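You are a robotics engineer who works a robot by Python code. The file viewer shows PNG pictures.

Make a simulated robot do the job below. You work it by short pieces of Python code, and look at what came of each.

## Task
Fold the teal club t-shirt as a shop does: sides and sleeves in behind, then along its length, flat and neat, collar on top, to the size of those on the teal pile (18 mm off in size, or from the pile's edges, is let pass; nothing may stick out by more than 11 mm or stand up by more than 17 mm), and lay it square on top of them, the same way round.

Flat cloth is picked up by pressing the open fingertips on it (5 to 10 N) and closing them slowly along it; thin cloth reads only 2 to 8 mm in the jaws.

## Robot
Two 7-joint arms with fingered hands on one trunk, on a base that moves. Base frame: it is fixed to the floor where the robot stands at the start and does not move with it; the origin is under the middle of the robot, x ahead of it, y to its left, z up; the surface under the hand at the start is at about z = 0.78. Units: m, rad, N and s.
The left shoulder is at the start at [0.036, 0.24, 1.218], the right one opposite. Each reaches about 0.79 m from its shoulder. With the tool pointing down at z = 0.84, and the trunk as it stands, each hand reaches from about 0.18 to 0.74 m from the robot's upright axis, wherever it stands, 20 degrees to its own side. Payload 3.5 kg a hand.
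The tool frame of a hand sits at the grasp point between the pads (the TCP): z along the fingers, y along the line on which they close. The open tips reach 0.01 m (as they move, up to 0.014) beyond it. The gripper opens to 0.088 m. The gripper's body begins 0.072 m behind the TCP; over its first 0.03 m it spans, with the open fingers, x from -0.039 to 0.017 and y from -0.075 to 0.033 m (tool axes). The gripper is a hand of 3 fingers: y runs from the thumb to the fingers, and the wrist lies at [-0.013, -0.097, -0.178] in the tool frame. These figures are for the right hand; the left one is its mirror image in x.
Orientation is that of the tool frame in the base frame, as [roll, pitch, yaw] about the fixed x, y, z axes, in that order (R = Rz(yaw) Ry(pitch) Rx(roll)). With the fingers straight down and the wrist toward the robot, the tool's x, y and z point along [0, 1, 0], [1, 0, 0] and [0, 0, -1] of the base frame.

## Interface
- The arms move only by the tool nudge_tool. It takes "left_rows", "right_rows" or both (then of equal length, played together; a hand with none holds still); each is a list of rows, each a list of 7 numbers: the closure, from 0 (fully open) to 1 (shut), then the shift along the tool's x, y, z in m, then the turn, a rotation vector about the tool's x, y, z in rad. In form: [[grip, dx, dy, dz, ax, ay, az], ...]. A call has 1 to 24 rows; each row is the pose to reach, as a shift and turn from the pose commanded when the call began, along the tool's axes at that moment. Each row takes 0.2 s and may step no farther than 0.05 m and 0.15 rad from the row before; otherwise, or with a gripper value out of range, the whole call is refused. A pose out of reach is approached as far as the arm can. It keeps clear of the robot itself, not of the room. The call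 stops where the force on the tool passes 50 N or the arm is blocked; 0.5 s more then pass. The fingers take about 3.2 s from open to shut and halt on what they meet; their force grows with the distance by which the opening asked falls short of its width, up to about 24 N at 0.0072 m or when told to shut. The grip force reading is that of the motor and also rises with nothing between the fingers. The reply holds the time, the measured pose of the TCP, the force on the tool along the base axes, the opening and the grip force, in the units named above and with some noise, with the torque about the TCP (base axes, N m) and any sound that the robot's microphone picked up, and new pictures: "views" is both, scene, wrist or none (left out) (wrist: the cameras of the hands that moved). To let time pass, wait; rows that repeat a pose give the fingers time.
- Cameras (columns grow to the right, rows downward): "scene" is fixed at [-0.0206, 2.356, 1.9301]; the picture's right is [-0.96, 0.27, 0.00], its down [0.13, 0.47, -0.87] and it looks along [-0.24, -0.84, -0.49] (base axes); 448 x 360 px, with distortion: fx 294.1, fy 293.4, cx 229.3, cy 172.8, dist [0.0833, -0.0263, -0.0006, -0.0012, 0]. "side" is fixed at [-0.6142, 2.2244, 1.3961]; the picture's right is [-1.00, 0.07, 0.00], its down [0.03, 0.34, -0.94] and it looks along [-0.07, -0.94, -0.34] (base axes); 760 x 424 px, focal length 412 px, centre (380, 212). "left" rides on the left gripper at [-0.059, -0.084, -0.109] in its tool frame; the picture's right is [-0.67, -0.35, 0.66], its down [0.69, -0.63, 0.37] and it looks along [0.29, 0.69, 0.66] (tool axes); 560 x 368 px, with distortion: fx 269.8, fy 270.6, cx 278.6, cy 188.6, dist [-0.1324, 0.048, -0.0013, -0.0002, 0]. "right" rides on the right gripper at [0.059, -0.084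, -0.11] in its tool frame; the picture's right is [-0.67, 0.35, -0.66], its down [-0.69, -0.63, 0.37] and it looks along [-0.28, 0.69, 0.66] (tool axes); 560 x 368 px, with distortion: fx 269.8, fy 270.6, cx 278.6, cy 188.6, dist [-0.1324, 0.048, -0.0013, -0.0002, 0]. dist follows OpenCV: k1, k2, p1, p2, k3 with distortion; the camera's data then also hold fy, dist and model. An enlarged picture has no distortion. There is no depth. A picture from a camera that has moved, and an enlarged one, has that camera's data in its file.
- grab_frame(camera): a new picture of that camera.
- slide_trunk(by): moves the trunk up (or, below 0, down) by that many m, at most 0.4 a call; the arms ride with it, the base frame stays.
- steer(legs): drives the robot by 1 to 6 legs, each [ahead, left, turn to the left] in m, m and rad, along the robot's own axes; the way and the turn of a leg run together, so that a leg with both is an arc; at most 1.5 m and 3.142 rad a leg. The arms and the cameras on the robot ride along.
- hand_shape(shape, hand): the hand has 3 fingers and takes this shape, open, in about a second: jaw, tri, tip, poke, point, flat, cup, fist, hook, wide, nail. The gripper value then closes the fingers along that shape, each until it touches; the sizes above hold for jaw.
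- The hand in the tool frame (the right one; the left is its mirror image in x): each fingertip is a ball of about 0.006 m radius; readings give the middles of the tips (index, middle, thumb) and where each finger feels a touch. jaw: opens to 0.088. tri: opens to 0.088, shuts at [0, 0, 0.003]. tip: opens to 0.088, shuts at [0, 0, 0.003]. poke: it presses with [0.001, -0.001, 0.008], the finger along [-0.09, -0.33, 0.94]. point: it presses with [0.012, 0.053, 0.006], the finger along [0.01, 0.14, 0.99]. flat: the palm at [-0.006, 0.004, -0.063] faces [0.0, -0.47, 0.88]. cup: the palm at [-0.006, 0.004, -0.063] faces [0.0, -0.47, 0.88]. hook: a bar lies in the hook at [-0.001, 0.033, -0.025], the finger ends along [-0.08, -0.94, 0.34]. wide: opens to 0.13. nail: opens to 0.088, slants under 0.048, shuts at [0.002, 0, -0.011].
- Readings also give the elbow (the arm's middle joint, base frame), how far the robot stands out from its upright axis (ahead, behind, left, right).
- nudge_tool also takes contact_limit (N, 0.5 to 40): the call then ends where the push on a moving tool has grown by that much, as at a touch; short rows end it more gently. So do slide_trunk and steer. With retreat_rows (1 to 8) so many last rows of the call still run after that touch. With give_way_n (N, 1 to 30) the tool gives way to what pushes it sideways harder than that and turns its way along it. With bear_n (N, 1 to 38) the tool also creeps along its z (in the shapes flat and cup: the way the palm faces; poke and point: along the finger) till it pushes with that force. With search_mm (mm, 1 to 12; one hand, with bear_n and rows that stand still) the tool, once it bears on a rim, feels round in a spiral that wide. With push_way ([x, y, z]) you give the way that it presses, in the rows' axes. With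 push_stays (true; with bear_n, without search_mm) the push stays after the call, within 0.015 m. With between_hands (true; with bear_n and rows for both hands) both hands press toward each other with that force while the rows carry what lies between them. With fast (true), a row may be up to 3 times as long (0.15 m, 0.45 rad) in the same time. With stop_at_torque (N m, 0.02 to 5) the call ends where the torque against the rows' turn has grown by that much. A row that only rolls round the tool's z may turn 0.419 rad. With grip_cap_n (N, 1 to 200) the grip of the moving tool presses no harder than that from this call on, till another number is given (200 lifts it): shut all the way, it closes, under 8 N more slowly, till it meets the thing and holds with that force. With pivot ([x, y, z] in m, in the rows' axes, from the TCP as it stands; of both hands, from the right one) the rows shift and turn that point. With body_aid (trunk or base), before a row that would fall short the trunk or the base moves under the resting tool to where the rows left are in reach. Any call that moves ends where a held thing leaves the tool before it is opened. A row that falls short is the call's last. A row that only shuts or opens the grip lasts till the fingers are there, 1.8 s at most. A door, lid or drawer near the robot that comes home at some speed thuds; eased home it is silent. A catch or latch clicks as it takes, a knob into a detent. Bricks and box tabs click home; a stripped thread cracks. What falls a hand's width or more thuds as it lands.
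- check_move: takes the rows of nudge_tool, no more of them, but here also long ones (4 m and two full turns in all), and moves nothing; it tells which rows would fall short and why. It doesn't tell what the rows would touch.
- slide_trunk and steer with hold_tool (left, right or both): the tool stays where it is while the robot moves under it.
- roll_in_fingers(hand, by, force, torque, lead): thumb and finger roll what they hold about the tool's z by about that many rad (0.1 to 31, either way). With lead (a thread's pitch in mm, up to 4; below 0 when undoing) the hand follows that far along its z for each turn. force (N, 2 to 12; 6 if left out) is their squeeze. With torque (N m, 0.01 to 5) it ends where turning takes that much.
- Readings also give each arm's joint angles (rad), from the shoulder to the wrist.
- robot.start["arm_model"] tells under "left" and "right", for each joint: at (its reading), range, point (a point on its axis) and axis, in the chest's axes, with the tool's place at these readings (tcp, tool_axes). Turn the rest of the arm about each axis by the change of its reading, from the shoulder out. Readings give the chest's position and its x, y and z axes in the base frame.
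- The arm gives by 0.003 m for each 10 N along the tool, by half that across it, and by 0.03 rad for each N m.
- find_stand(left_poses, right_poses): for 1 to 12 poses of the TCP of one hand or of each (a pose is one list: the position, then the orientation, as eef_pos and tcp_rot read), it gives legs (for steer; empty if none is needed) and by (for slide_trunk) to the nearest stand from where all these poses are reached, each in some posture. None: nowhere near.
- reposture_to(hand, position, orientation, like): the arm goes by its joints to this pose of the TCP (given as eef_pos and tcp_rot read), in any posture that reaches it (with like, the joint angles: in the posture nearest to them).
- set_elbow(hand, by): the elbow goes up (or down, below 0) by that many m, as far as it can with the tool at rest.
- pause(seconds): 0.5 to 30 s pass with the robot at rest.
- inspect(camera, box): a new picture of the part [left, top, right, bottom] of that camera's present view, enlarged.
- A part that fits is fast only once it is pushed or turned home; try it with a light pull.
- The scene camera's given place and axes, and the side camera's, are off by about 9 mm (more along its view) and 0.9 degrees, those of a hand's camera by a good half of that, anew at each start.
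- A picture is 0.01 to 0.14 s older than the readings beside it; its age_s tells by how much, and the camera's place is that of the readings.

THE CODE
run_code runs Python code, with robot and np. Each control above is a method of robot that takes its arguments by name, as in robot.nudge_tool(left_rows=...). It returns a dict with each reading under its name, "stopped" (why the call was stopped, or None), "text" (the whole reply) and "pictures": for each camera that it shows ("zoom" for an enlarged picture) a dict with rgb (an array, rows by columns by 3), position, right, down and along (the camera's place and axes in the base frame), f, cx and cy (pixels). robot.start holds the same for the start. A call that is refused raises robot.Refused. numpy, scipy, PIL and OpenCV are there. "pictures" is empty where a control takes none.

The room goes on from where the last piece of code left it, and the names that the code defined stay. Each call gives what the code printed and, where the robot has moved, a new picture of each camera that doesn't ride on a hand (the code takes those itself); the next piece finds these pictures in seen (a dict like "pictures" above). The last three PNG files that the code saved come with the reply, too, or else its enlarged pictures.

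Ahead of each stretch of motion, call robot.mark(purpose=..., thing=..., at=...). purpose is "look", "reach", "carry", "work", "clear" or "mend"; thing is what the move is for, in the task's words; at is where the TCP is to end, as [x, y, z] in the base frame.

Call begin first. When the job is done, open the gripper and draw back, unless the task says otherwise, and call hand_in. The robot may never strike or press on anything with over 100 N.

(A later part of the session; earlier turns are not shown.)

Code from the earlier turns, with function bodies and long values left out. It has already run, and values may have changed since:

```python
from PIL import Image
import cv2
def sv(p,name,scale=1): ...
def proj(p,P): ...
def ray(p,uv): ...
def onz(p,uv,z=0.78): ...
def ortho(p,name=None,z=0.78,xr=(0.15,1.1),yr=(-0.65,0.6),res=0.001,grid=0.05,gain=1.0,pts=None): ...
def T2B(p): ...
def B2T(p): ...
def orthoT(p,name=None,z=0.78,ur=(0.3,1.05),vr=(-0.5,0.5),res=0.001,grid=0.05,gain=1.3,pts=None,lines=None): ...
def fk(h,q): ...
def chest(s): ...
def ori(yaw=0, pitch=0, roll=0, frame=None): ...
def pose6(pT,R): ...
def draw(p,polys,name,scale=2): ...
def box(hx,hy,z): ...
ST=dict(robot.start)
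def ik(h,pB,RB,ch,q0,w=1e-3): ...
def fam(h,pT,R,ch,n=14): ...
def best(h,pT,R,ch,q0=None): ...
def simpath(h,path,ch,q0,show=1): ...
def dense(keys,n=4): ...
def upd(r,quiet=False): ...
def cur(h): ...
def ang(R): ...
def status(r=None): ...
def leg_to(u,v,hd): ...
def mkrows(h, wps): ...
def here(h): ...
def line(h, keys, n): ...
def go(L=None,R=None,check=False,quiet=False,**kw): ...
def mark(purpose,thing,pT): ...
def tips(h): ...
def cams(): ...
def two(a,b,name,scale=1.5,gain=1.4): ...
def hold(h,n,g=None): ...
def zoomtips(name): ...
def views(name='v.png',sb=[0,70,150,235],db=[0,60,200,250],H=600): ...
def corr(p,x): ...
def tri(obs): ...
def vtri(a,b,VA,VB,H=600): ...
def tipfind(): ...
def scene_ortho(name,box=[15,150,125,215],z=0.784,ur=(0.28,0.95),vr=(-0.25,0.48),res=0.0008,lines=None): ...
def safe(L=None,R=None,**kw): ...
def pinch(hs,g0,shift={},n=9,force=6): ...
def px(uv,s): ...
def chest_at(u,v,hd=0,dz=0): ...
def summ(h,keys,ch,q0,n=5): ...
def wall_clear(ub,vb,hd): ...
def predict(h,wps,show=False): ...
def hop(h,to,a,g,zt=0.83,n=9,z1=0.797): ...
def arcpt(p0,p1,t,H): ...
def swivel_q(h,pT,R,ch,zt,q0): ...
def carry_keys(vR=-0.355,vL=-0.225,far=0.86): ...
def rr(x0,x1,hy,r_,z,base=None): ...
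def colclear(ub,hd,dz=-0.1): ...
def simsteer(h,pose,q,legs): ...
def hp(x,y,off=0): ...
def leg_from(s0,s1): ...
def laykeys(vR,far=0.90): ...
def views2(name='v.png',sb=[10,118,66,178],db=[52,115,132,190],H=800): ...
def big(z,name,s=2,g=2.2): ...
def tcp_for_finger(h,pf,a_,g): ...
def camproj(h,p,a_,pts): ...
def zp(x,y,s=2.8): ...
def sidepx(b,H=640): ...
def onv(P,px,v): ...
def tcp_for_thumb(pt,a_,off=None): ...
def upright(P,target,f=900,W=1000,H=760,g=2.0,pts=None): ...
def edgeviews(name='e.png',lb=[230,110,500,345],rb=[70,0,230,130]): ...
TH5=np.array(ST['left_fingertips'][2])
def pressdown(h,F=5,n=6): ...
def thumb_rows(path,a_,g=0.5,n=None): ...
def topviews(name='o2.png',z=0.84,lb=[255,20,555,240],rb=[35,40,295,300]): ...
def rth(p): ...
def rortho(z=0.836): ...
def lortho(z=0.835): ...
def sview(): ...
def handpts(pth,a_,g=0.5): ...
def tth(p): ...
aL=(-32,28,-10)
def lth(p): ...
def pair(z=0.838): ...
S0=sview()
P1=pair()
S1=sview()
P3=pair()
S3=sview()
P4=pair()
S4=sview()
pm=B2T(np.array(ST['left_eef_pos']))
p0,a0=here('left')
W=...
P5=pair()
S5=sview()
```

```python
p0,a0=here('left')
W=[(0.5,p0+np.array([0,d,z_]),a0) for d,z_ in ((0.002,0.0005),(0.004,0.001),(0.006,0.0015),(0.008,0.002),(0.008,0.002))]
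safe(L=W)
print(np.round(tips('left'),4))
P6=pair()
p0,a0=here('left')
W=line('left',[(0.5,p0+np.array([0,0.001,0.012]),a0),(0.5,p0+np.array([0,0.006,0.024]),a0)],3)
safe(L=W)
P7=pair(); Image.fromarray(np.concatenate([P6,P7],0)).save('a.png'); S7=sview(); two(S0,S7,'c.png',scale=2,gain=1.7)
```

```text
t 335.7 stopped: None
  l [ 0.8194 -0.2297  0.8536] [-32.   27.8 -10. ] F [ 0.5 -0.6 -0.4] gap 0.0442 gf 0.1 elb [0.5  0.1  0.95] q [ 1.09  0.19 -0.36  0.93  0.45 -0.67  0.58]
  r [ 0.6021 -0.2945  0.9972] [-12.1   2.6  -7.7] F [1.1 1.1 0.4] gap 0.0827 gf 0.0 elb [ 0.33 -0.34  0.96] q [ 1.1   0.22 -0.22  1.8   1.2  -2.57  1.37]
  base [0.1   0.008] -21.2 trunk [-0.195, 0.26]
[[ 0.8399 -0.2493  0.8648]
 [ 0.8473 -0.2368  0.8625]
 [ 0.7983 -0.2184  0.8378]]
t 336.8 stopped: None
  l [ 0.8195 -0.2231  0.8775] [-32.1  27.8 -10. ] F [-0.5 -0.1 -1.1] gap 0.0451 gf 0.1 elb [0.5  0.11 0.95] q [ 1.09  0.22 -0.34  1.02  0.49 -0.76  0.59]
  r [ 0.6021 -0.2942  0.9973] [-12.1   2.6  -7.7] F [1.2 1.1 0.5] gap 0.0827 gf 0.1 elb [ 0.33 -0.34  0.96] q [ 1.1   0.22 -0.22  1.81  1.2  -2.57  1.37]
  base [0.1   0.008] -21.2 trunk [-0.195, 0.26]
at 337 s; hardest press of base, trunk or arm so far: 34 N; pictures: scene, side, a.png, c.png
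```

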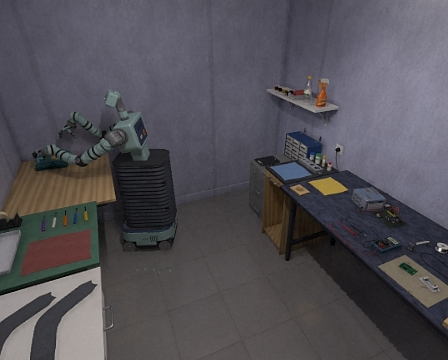

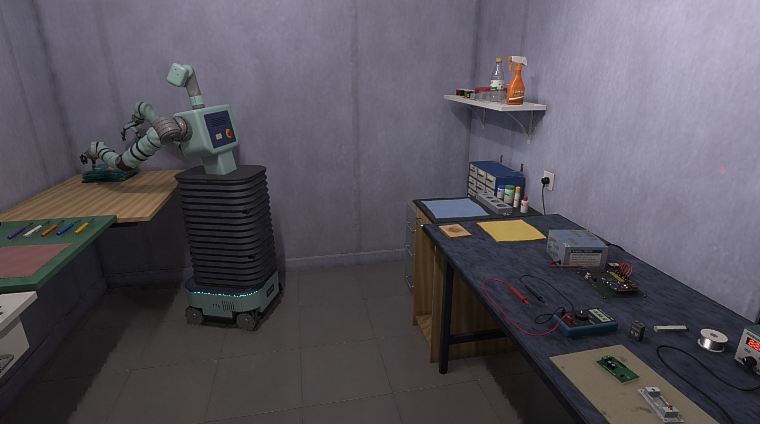

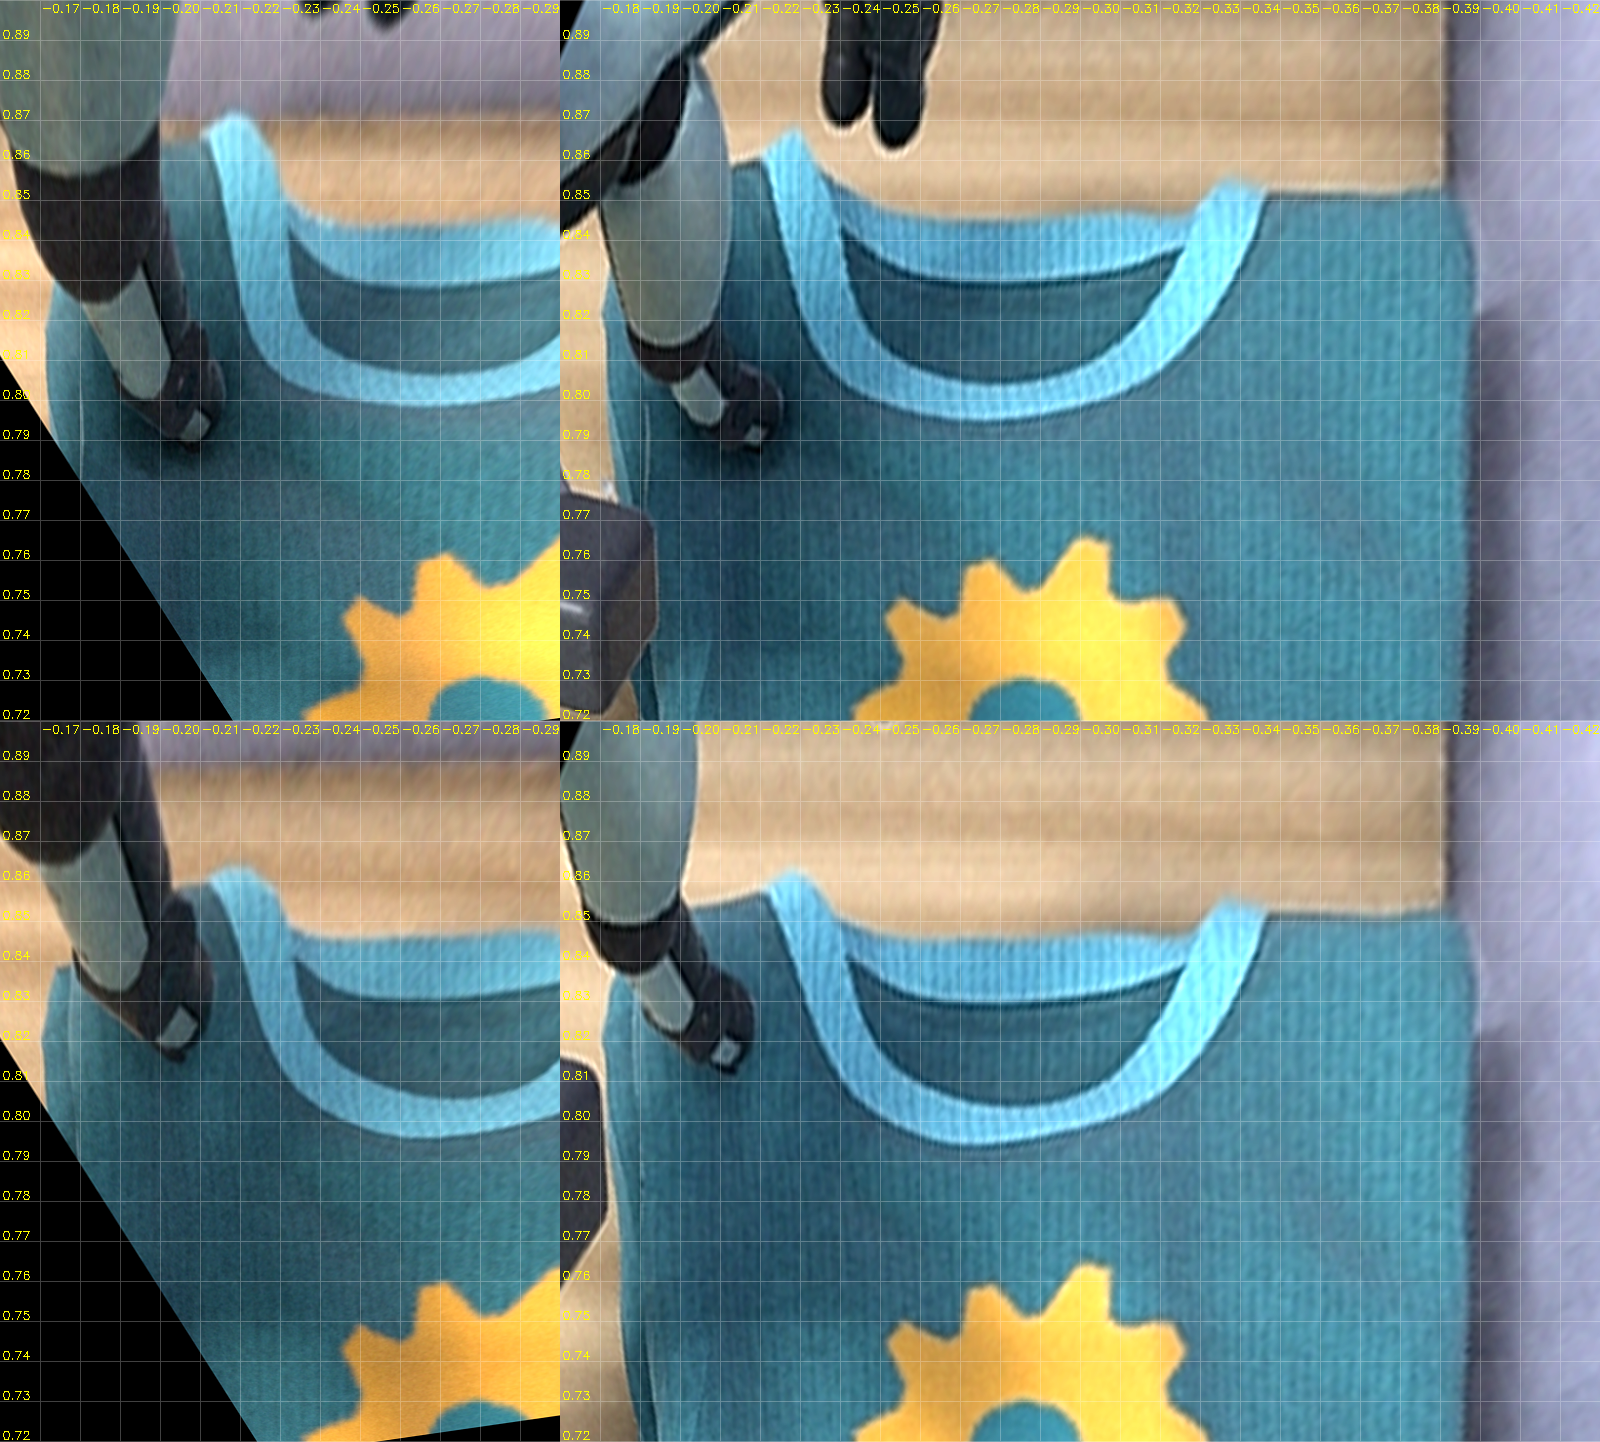

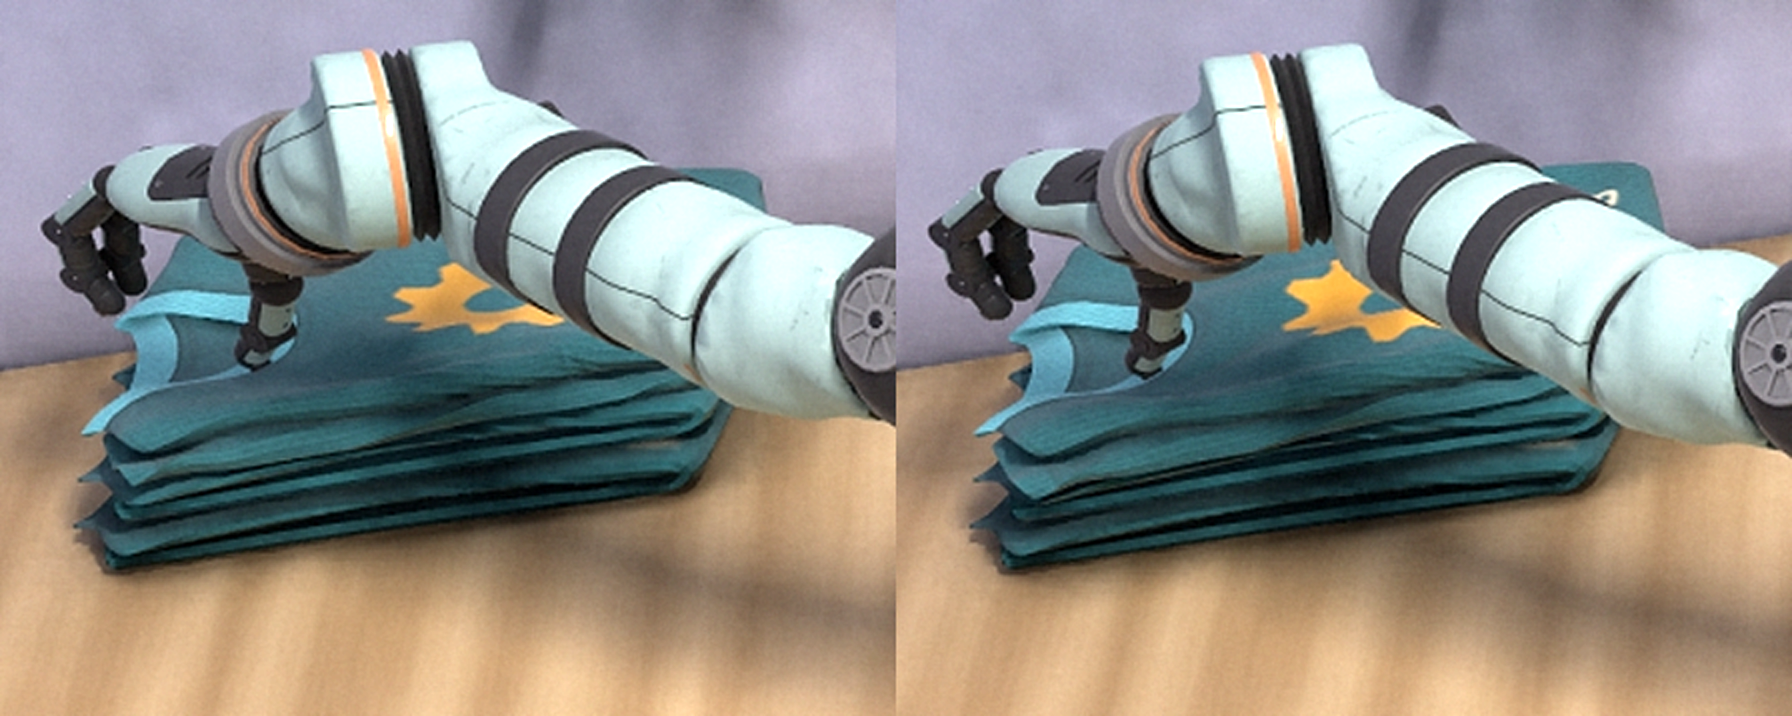

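```python
import linecache
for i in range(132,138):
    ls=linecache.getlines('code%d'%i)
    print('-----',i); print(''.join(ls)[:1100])
A=robot.inspect(camera='scene',box=[32,156,58,174])['pictures']['zoom']; B=robot.inspect(camera='side',box=[78,164,116,186])['pictures']['zoom']
ims=[cv2.resize(P['rgb'],None,fx=600/P['rgb'].shape[0],fy=600/P['rgb'].shape[0],interpolation=cv2.INTER_CUBIC)[:600] for P in(A,B)]
Image.fromarray(np.clip(np.concatenate(ims,1)*2.2,0,255).astype(np.uint8)).save('a.png')
```

```text
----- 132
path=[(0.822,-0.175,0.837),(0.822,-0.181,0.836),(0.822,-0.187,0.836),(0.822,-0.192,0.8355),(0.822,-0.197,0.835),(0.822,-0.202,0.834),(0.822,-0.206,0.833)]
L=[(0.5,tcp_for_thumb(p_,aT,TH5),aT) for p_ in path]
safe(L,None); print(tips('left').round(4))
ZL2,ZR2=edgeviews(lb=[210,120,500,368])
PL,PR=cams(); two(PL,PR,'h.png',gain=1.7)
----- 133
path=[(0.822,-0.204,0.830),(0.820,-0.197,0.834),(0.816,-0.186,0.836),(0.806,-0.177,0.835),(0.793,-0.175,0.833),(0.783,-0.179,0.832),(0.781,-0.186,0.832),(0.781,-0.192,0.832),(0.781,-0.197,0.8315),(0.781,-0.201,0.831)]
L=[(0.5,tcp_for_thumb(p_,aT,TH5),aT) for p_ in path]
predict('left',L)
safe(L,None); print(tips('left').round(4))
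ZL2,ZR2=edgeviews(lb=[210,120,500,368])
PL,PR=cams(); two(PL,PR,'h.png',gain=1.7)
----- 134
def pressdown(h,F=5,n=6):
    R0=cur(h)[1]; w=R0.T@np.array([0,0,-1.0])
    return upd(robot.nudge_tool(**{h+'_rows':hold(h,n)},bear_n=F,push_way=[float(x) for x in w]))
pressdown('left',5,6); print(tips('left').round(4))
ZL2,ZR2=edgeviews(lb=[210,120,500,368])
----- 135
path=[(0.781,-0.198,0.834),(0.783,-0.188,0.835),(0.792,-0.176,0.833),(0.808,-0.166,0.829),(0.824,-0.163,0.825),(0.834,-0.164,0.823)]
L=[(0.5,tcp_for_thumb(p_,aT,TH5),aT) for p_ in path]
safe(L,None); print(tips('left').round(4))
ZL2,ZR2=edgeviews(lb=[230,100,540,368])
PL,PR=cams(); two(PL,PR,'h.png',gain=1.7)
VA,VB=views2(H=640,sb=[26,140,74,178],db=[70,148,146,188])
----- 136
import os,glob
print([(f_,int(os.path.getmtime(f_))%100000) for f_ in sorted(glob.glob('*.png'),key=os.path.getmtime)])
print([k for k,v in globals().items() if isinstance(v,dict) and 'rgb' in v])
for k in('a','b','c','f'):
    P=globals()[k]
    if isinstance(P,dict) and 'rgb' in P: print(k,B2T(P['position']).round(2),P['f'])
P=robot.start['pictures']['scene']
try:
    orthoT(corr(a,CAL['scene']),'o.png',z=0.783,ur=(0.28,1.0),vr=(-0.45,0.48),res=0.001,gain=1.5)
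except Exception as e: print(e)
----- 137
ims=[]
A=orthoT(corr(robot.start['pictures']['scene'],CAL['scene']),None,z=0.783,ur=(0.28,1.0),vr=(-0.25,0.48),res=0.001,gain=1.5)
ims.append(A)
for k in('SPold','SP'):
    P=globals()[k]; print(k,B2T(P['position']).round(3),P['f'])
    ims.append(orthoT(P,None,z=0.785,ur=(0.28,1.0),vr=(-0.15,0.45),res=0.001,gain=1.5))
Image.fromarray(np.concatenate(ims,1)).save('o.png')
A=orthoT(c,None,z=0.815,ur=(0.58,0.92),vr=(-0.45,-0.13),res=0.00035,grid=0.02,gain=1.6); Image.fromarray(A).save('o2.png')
at 337 s; hardest press of base, trunk or arm so far: 34 N; pictures: a.png
```

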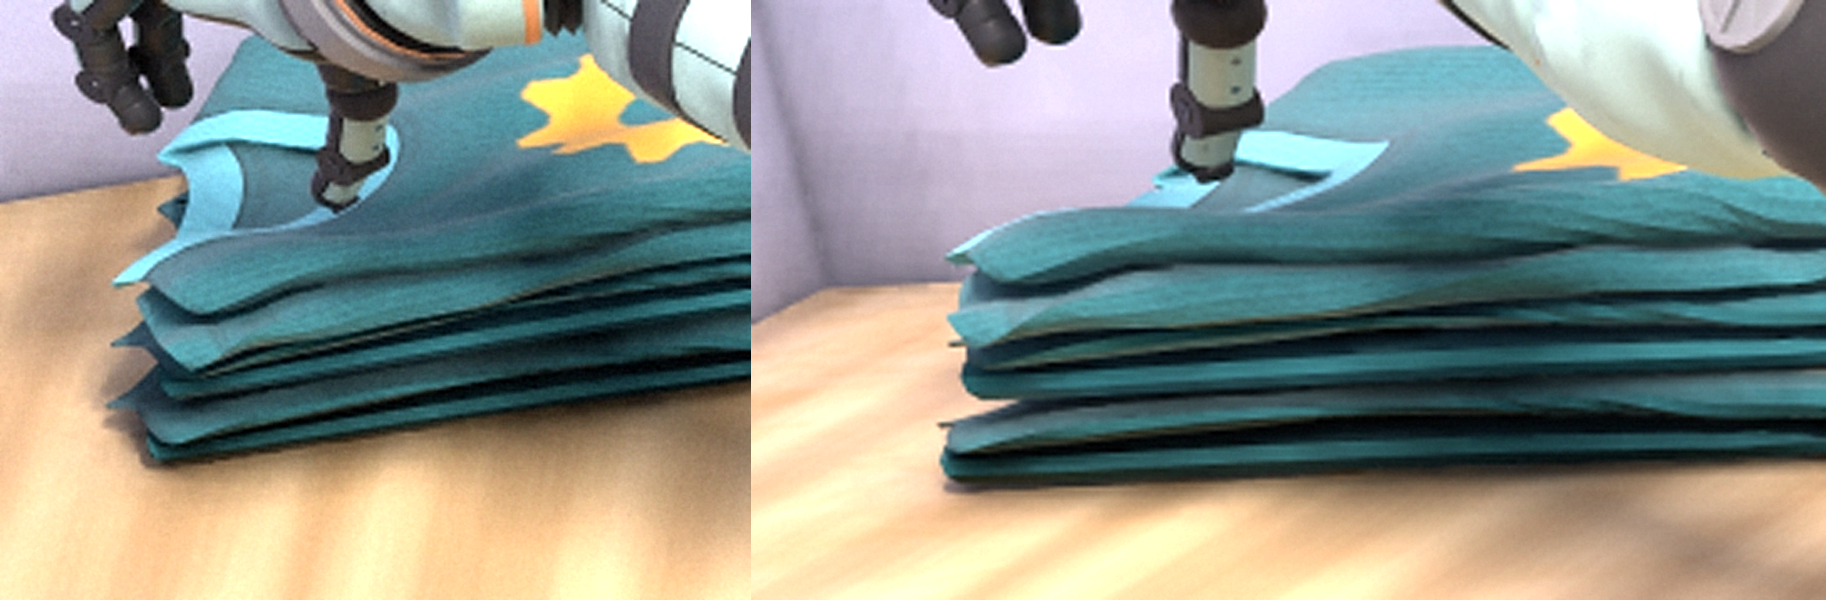

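```python
p0,a0=here('left'); print(p0,tips('left')[2])
tg=np.array([p0[0]-0.017,-0.2225,0.8515])
mark('mend','teal club t-shirt',tg+np.array([0,-0.015,0]))
W=line('left',[(0.5,tg+np.array([0.003,0,0.016]),a0),(0.5,tg+np.array([0,0,0.004]),a0)],3)+[(0.5,tg,a0)]*3
safe(L=W)
print(np.round(tips('left'),4)); print([l for l in ST['text'].split('\n') if 'touch' in l or 'mean' in l])
P8=pair(); Image.fromarray(np.concatenate([P7,P8],0)).save('a.png'); S8=sview()
```

```text
[ 0.81951498 -0.22313698  0.8775    ] [ 0.79874772 -0.21073036  0.86140631]
t 338.2 stopped: None
  l [ 0.8023 -0.2225  0.8525] [-32.1  27.8 -10. ] F [-0.4  1.1  3.5] gap 0.044 gf 0.1 elb [0.49 0.12 0.94] q [ 1.03  0.23 -0.41  1.07  0.44 -0.74  0.69]
  r [ 0.6021 -0.2941  0.9972] [-12.1   2.6  -7.7] F [1.1 1.1 0.2] gap 0.0827 gf 0.0 elb [ 0.33 -0.34  0.96] q [ 1.1   0.22 -0.22  1.8   1.21 -2.58  1.37]
  base [0.1   0.008] -21.2 trunk [-0.195, 0.26]
[[ 0.8228 -0.2421  0.8637]
 [ 0.8301 -0.2296  0.8614]
 [ 0.7811 -0.2106  0.8367]]
['left_mean force: [-0.45, 0.67, 2.73]', 'right_mean force: [0.93, 1.28, 0.15]']
at 338 s; hardest press of base, trunk or arm so far: 34 N; pictures: scene, side, a.png
```

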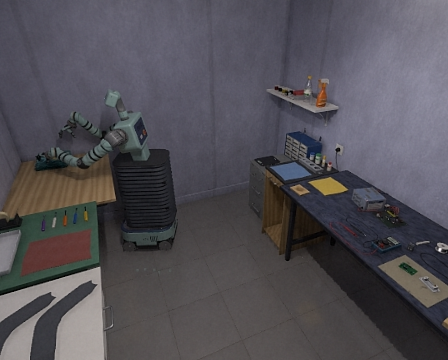

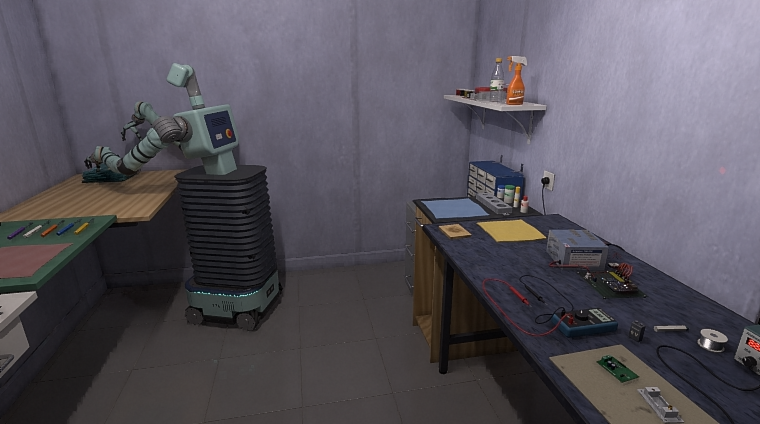

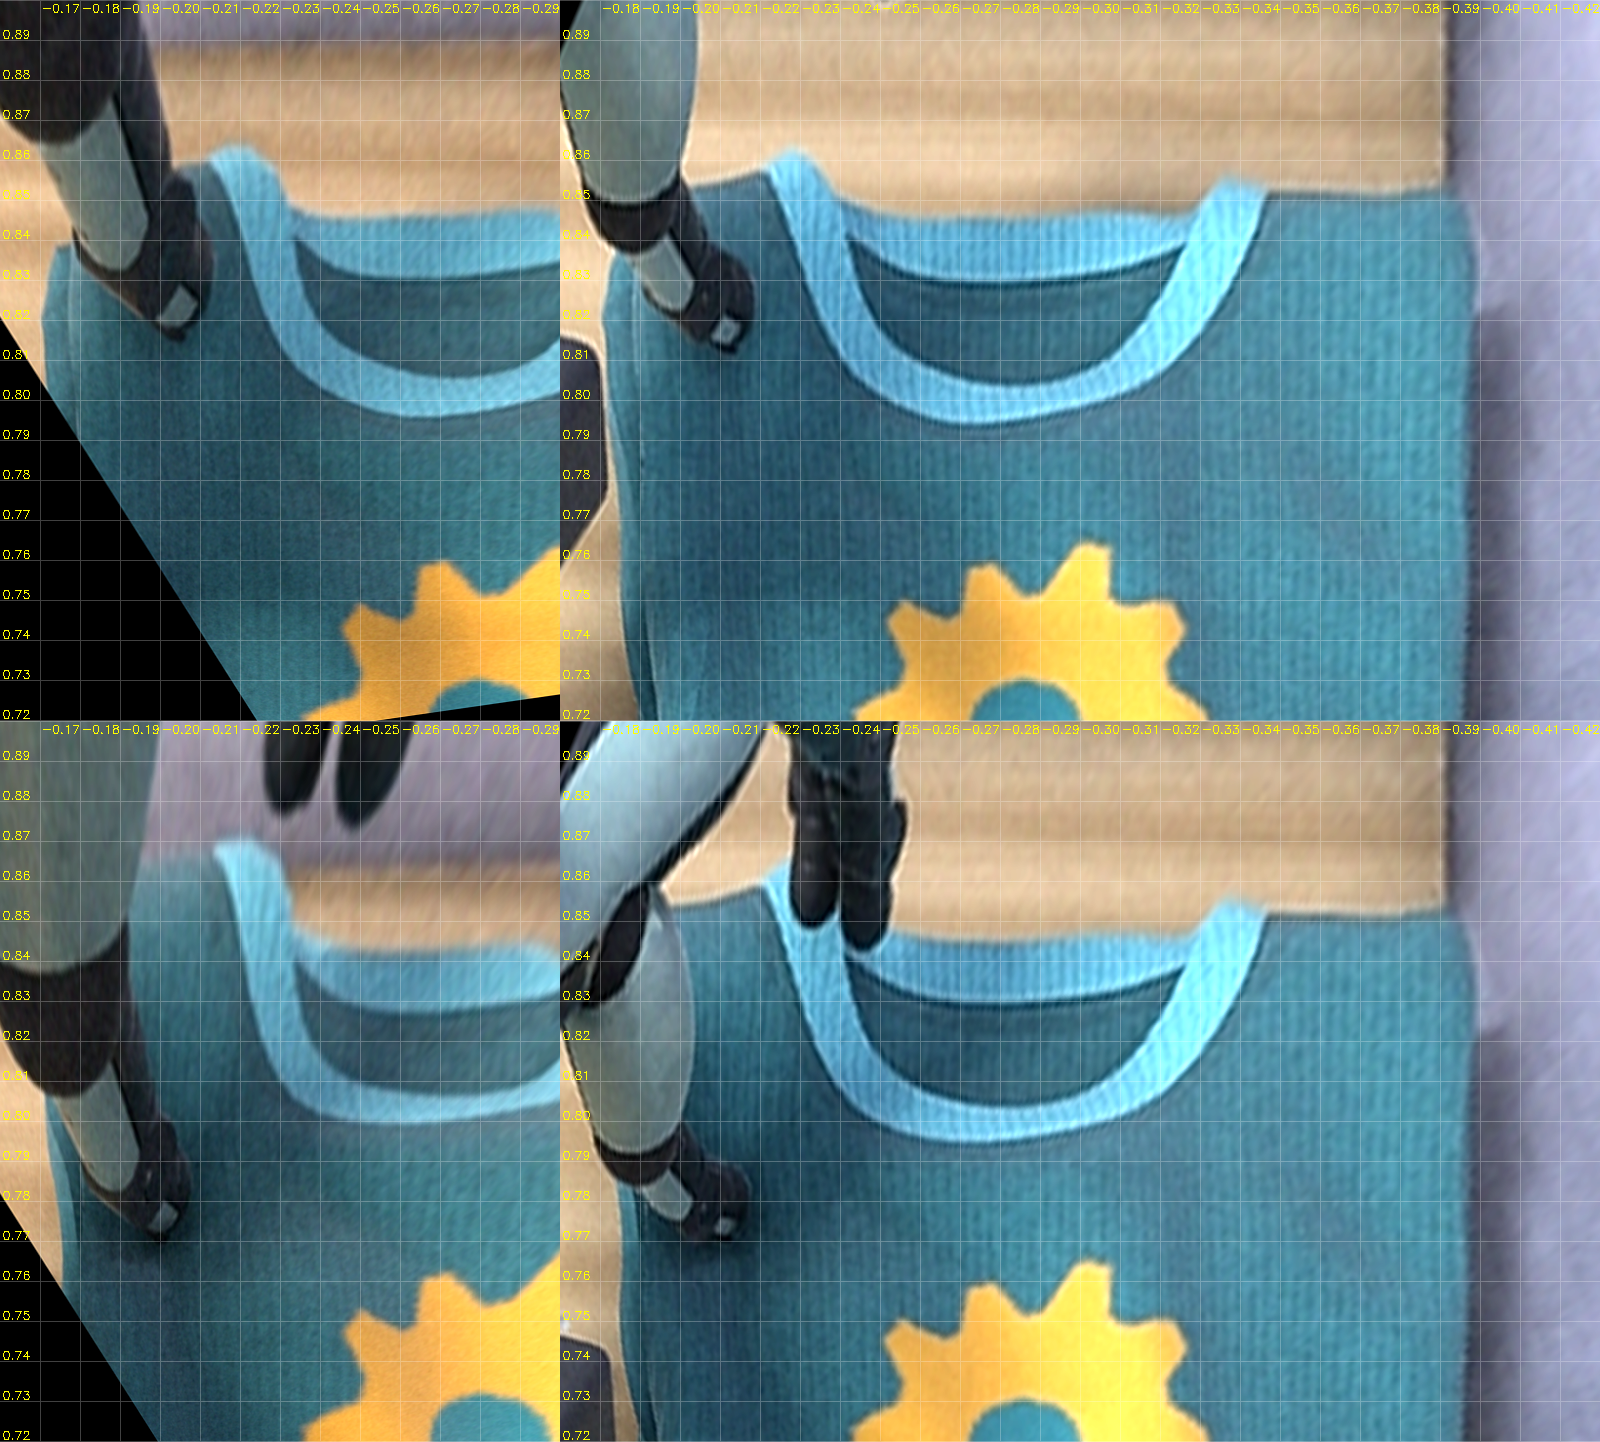

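```python
p0,a0=here('left')
W=[(0.5,p0+np.array([0,d,-0.0003]),a0) for d in (-0.002,-0.004,-0.006,-0.008,-0.010,-0.010)]
safe(L=W)
print(np.round(tips('left'),4))
P9=pair(); Image.fromarray(np.concatenate([P8,P9],0)).save('a.png'); S9=sview(); two(S8,S9,'c.png',scale=2,gain=1.7)
```

```text
t 339.7 stopped: None
  l [ 0.8024 -0.2321  0.8525] [-32.1  27.7  -9.9] F [0.2 1.4 2.7] gap 0.0445 gf 0.1 elb [0.49 0.11 0.94] q [ 1.06  0.21 -0.42  1.03  0.42 -0.72  0.69]
  r [ 0.6021 -0.294   0.9973] [-12.1   2.6  -7.8] F [1.  1.1 0.3] gap 0.0827 gf 0.1 elb [ 0.33 -0.34  0.96] q [ 1.1   0.22 -0.22  1.8   1.21 -2.58  1.37]
  base [0.1   0.008] -21.2 trunk [-0.195, 0.26]
[[ 0.8229 -0.2517  0.8636]
 [ 0.8303 -0.2392  0.8614]
 [ 0.7806 -0.2194  0.8377]]
at 340 s; hardest press of base, trunk or arm so far: 34 N; pictures: scene, side, a.png, c.png
```

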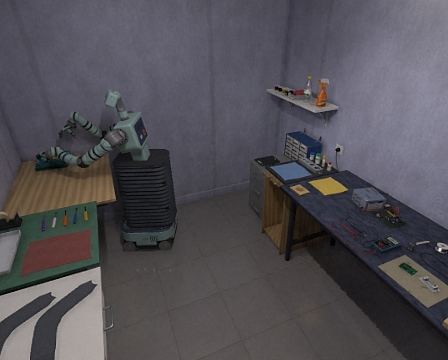

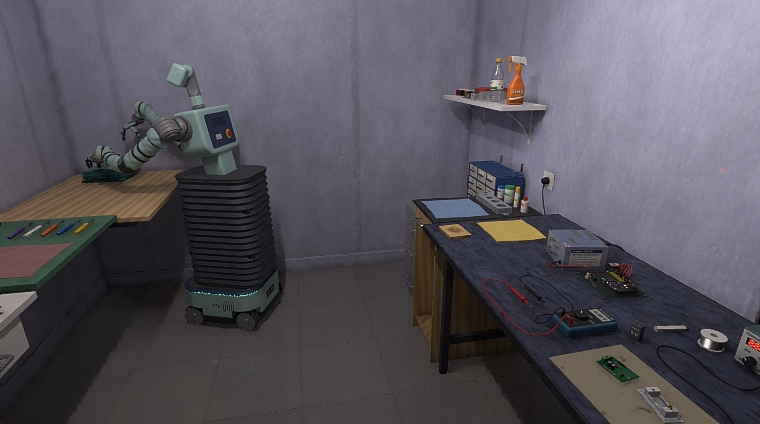

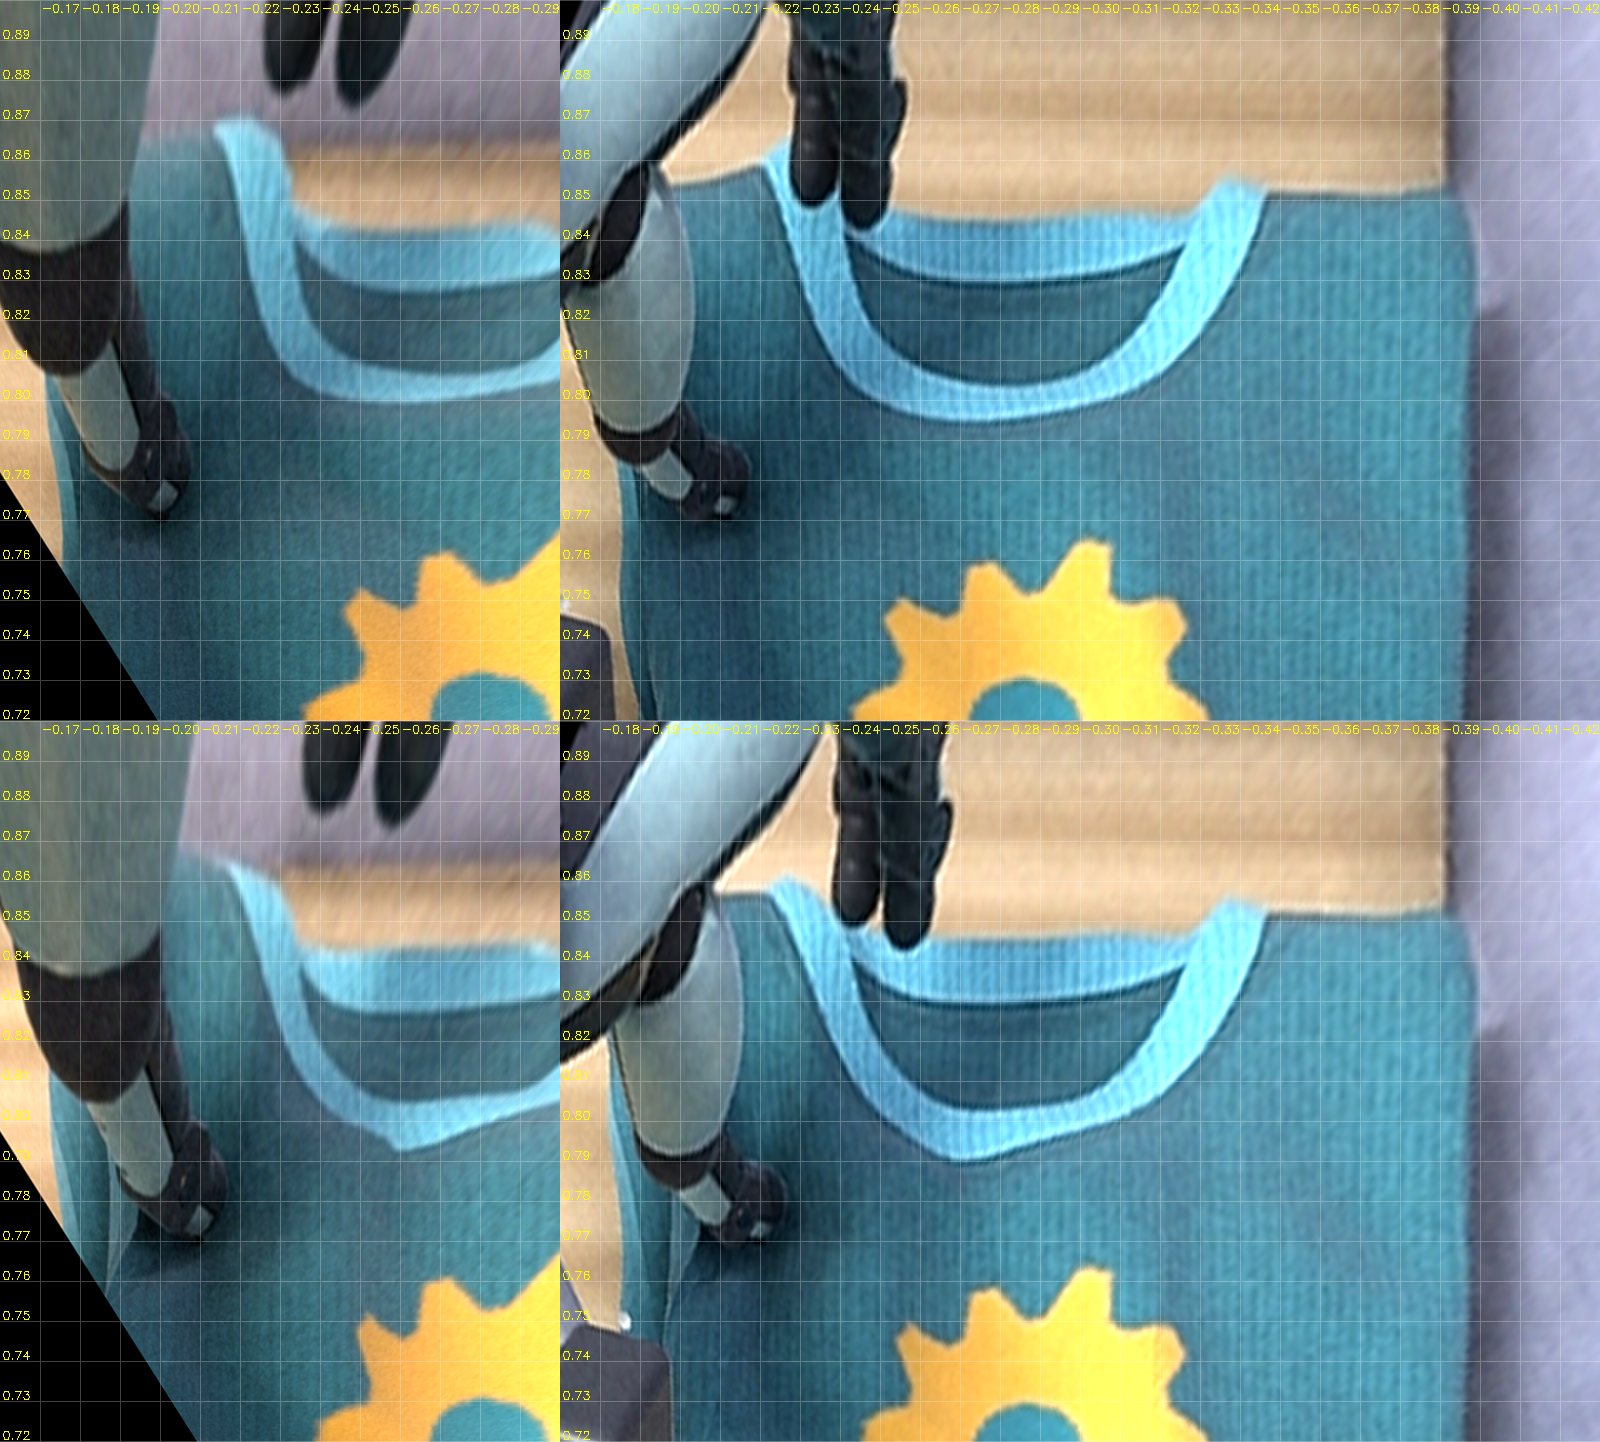

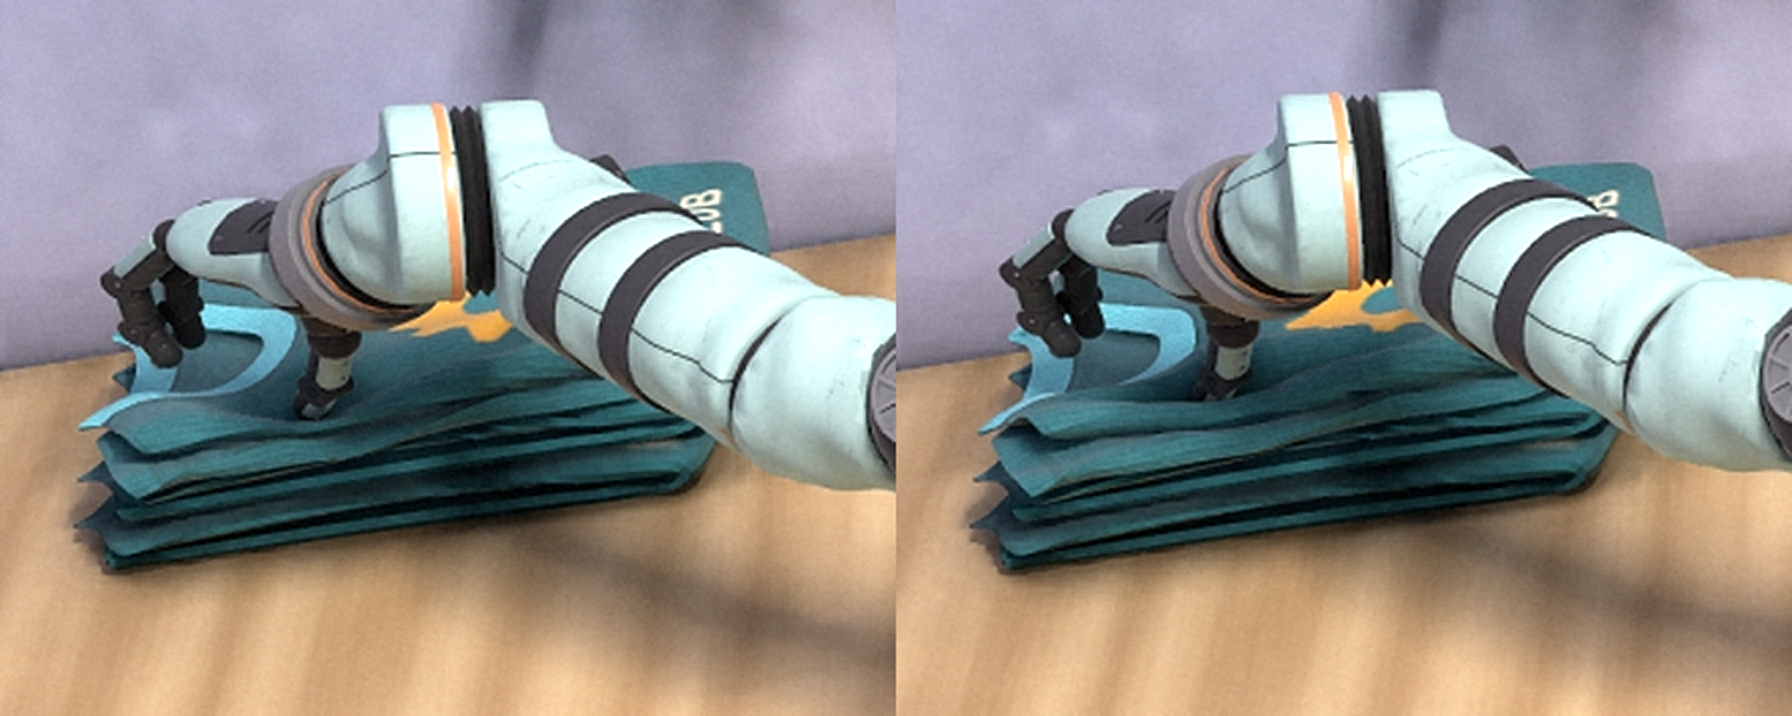

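```python
for aI in [(-47,50,0),(-52,46,-6),(-55,45,-8),(-50,48,-8)]:
    R_=ori(*aI); tcp=tcp_for_thumb((0.812,-0.218,0.8315),aI,TH5)
    print(aI,'cam',(tcp+B2T(R_@np.array([-0.059,-0.084,-0.109]))).round(3),'wrist',(tcp+B2T(R_@np.array([0.013,-0.097,-0.178]))).round(3),'body',(tcp+B2T(R_@np.array([-0.017,-0.075,-0.072]))).round(3),'fing',(tcp+B2T(R_@np.array([-0.005,0.028,0.004]))).round(3))
    W=line('left',[(0.5,lth((0.783,-0.217,0.858)),aL),(0.5,tcp_for_thumb((0.812,-0.186,0.855),aI,TH5),aI),(0.5,tcp_for_thumb((0.812,-0.188,0.8315),aI,TH5),aI),(0.5,tcp,aI)],16)
    predict('left',W)
print(TH5, ST['left_fingertips'])
```

```text
(-47, 50, 0) cam [ 0.685 -0.169  0.862] wrist [ 0.696 -0.076  0.896] body [ 0.739 -0.166  0.845] fing [ 0.832 -0.249  0.875]
  pred left err 0.0 elbow zmin 0.92 v 0.11 0.16 end [0.49 0.12 0.93] [ 1.01  0.24 -0.47  0.87  0.2  -0.02  0.38]
(-52, 46, -6) cam [ 0.698 -0.15   0.874] wrist [ 0.728 -0.059  0.908] body [ 0.75  -0.155  0.852] fing [ 0.831 -0.252  0.873]
  pred left err 0.0 elbow zmin 0.94 v 0.11 0.18 end [0.54 0.13 1.  ] [ 1.28  0.45 -1.2   0.74  0.81  0.25  0.43]
(-55, 45, -8) cam [ 0.705 -0.141  0.878] wrist [ 0.742 -0.053  0.91 ] body [ 0.756 -0.15   0.854] fing [ 0.83  -0.254  0.872]
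  pred left err 0.0 elbow zmin 0.94 v 0.11 0.18 end [0.54 0.12 1.03] [ 1.4   0.44 -1.56  0.62  0.85  0.45  0.63]
(-50, 48, -8) cam [ 0.697 -0.149  0.871] wrist [ 0.726 -0.057  0.9  ] body [ 0.749 -0.154  0.849] fing [ 0.831 -0.25   0.874]
  pred left err 0.0 elbow zmin 0.94 v 0.11 0.18 end [0.53 0.14 0.99] [ 1.24  0.44 -1.11  0.73  0.72  0.26  0.45]
[ 0.0009 -0.0288  0.0043] [[-0.0051, 0.0298, 0.004], [0.0095, 0.0284, 0.0033], [-0.0005, -0.0292, 0.0015]]
at 340 s; hardest press of base, trunk or arm so far: 34 N; pictures: none, as the robot has not moved
```

```python
for aI in [(-44,44,-4),(-42,45,-5),(-45,42,-3),(-40,46,-6)]:
    R_=ori(*aI); tcp=tcp_for_thumb((0.812,-0.218,0.8315),aI,TH5)
    print(aI,'cam',(tcp+B2T(R_@np.array([-0.059,-0.084,-0.109]))).round(3),'body',(tcp+B2T(R_@np.array([-0.017,-0.075,-0.072]))).round(3))
    W=line('left',[(0.5,lth((0.783,-0.217,0.858)),aL),(0.5,tcp_for_thumb((0.812,-0.186,0.855),aI,TH5),aI),(0.5,tcp_for_thumb((0.812,-0.188,0.8315),aI,TH5),aI),(0.5,tcp,aI)],16)
    predict('left',W)
```

```text
(-44, 44, -4) cam [ 0.689 -0.171  0.877] body [ 0.741 -0.167  0.855]
  pred left err 0.0 elbow zmin 0.94 v 0.11 0.16 end [0.5  0.13 0.95] [ 1.07  0.29 -0.57  0.87  0.42 -0.14  0.4 ]
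(-42, 45, -5) cam [ 0.688 -0.173  0.876] body [ 0.739 -0.168  0.854]
  pred left err 0.0 elbow zmin 0.93 v 0.11 0.16 end [0.5  0.12 0.94] [ 1.04  0.26 -0.5   0.88  0.33 -0.14  0.43]
(-45, 42, -3) cam [ 0.69  -0.172  0.881] body [ 0.741 -0.167  0.858]
  pred left err 0.0 elbow zmin 0.94 v 0.11 0.16 end [0.51 0.12 0.95] [ 1.09  0.3  -0.6   0.87  0.49 -0.19  0.38]
(-40, 46, -6) cam [ 0.686 -0.175  0.874] body [ 0.738 -0.169  0.852]
  pred left err 0.0 elbow zmin 0.92 v 0.11 0.16 end [0.49 0.12 0.93] [ 1.02  0.23 -0.44  0.89  0.24 -0.14  0.46]
at 340 s; hardest press of base, trunk or arm so far: 34 N; pictures: none, as the robot has not moved
```

```python
aI=(-43,45,-5)
def ith(p): return tcp_for_thumb(p,aI,TH5)
p0,a0=here('left')
W=line('left',[(0.5,p0+np.array([0,0,0.018]),a0),(0.5,ith((0.808,-0.192,0.862)),aI),(0.5,ith((0.812,-0.182,0.849)),aI)],9)
predict('left',W)
mark('mend','teal club t-shirt',ith((0.812,-0.218,0.8315)))
safe(L=W)
print(np.round(tips('left'),4))
def closeL(name='c.png'):
    A=robot.inspect(camera='scene',box=[32,156,58,174])['pictures']['zoom']; B=robot.inspect(camera='side',box=[78,164,116,186])['pictures']['zoom']
    ims=[cv2.resize(P['rgb'],None,fx=600/P['rgb'].shape[0],fy=600/P['rgb'].shape[0],interpolation=cv2.INTER_CUBIC)[:600] for P in(A,B)]
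    Image.fromarray(np.clip(np.concatenate(ims,1)*2.2,0,255).astype(np.uint8)).save(name)
def pair2():
    A=robot.inspect(camera='left',box=[190,120,560,368])['pictures']['zoom']; B=robot.inspect(camera='right',box=[35,40,295,300])['pictures']['zoom']
    a=cv2.resize(np.clip(A['rgb']*1.7,0,255).astype(np.uint8),(900,600),interpolation=cv2.INTER_CUBIC)
    b=orthoT(B,None,z=0.84,ur=(0.72,0.87),vr=(-0.42,-0.16),res=0.00025,grid=0.01,gain=1.8)[:600]
    return np.concatenate([a,b],1)
Q0=pair2(); Image.fromarray(Q0).save('a.png'); closeL()
```

```text
pred left err 0.0 elbow zmin 0.94 v 0.11 0.17 end [0.51 0.17 0.94] [ 0.99  0.41 -0.56  1.07  0.44 -0.22  0.48]
t 342.2 stopped: None
  l [ 0.8247 -0.1946  0.8713] [-42.7  45.2  -5.1] F [ 0.7 -0.5  0.8] gap 0.0456 gf 0.0 elb [0.5  0.17 0.93] q [ 0.97  0.39 -0.53  1.1   0.43 -0.24  0.46]
  r [ 0.6025 -0.2939  0.9971] [-12.1   2.6  -7.8] F [ 1.5  1.4 -0.1] gap 0.0827 gf 0.0 elb [ 0.33 -0.34  0.96] q [ 1.1   0.22 -0.22  1.81  1.21 -2.58  1.38]
  base [0.1   0.008] -21.2 trunk [-0.195, 0.26]
[[ 0.8379 -0.2135  0.8891]
 [ 0.8478 -0.2034  0.8885]
 [ 0.8101 -0.1828  0.8489]]
at 342 s; hardest press of base, trunk or arm so far: 34 N; pictures: scene, side, a.png, c.png
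```

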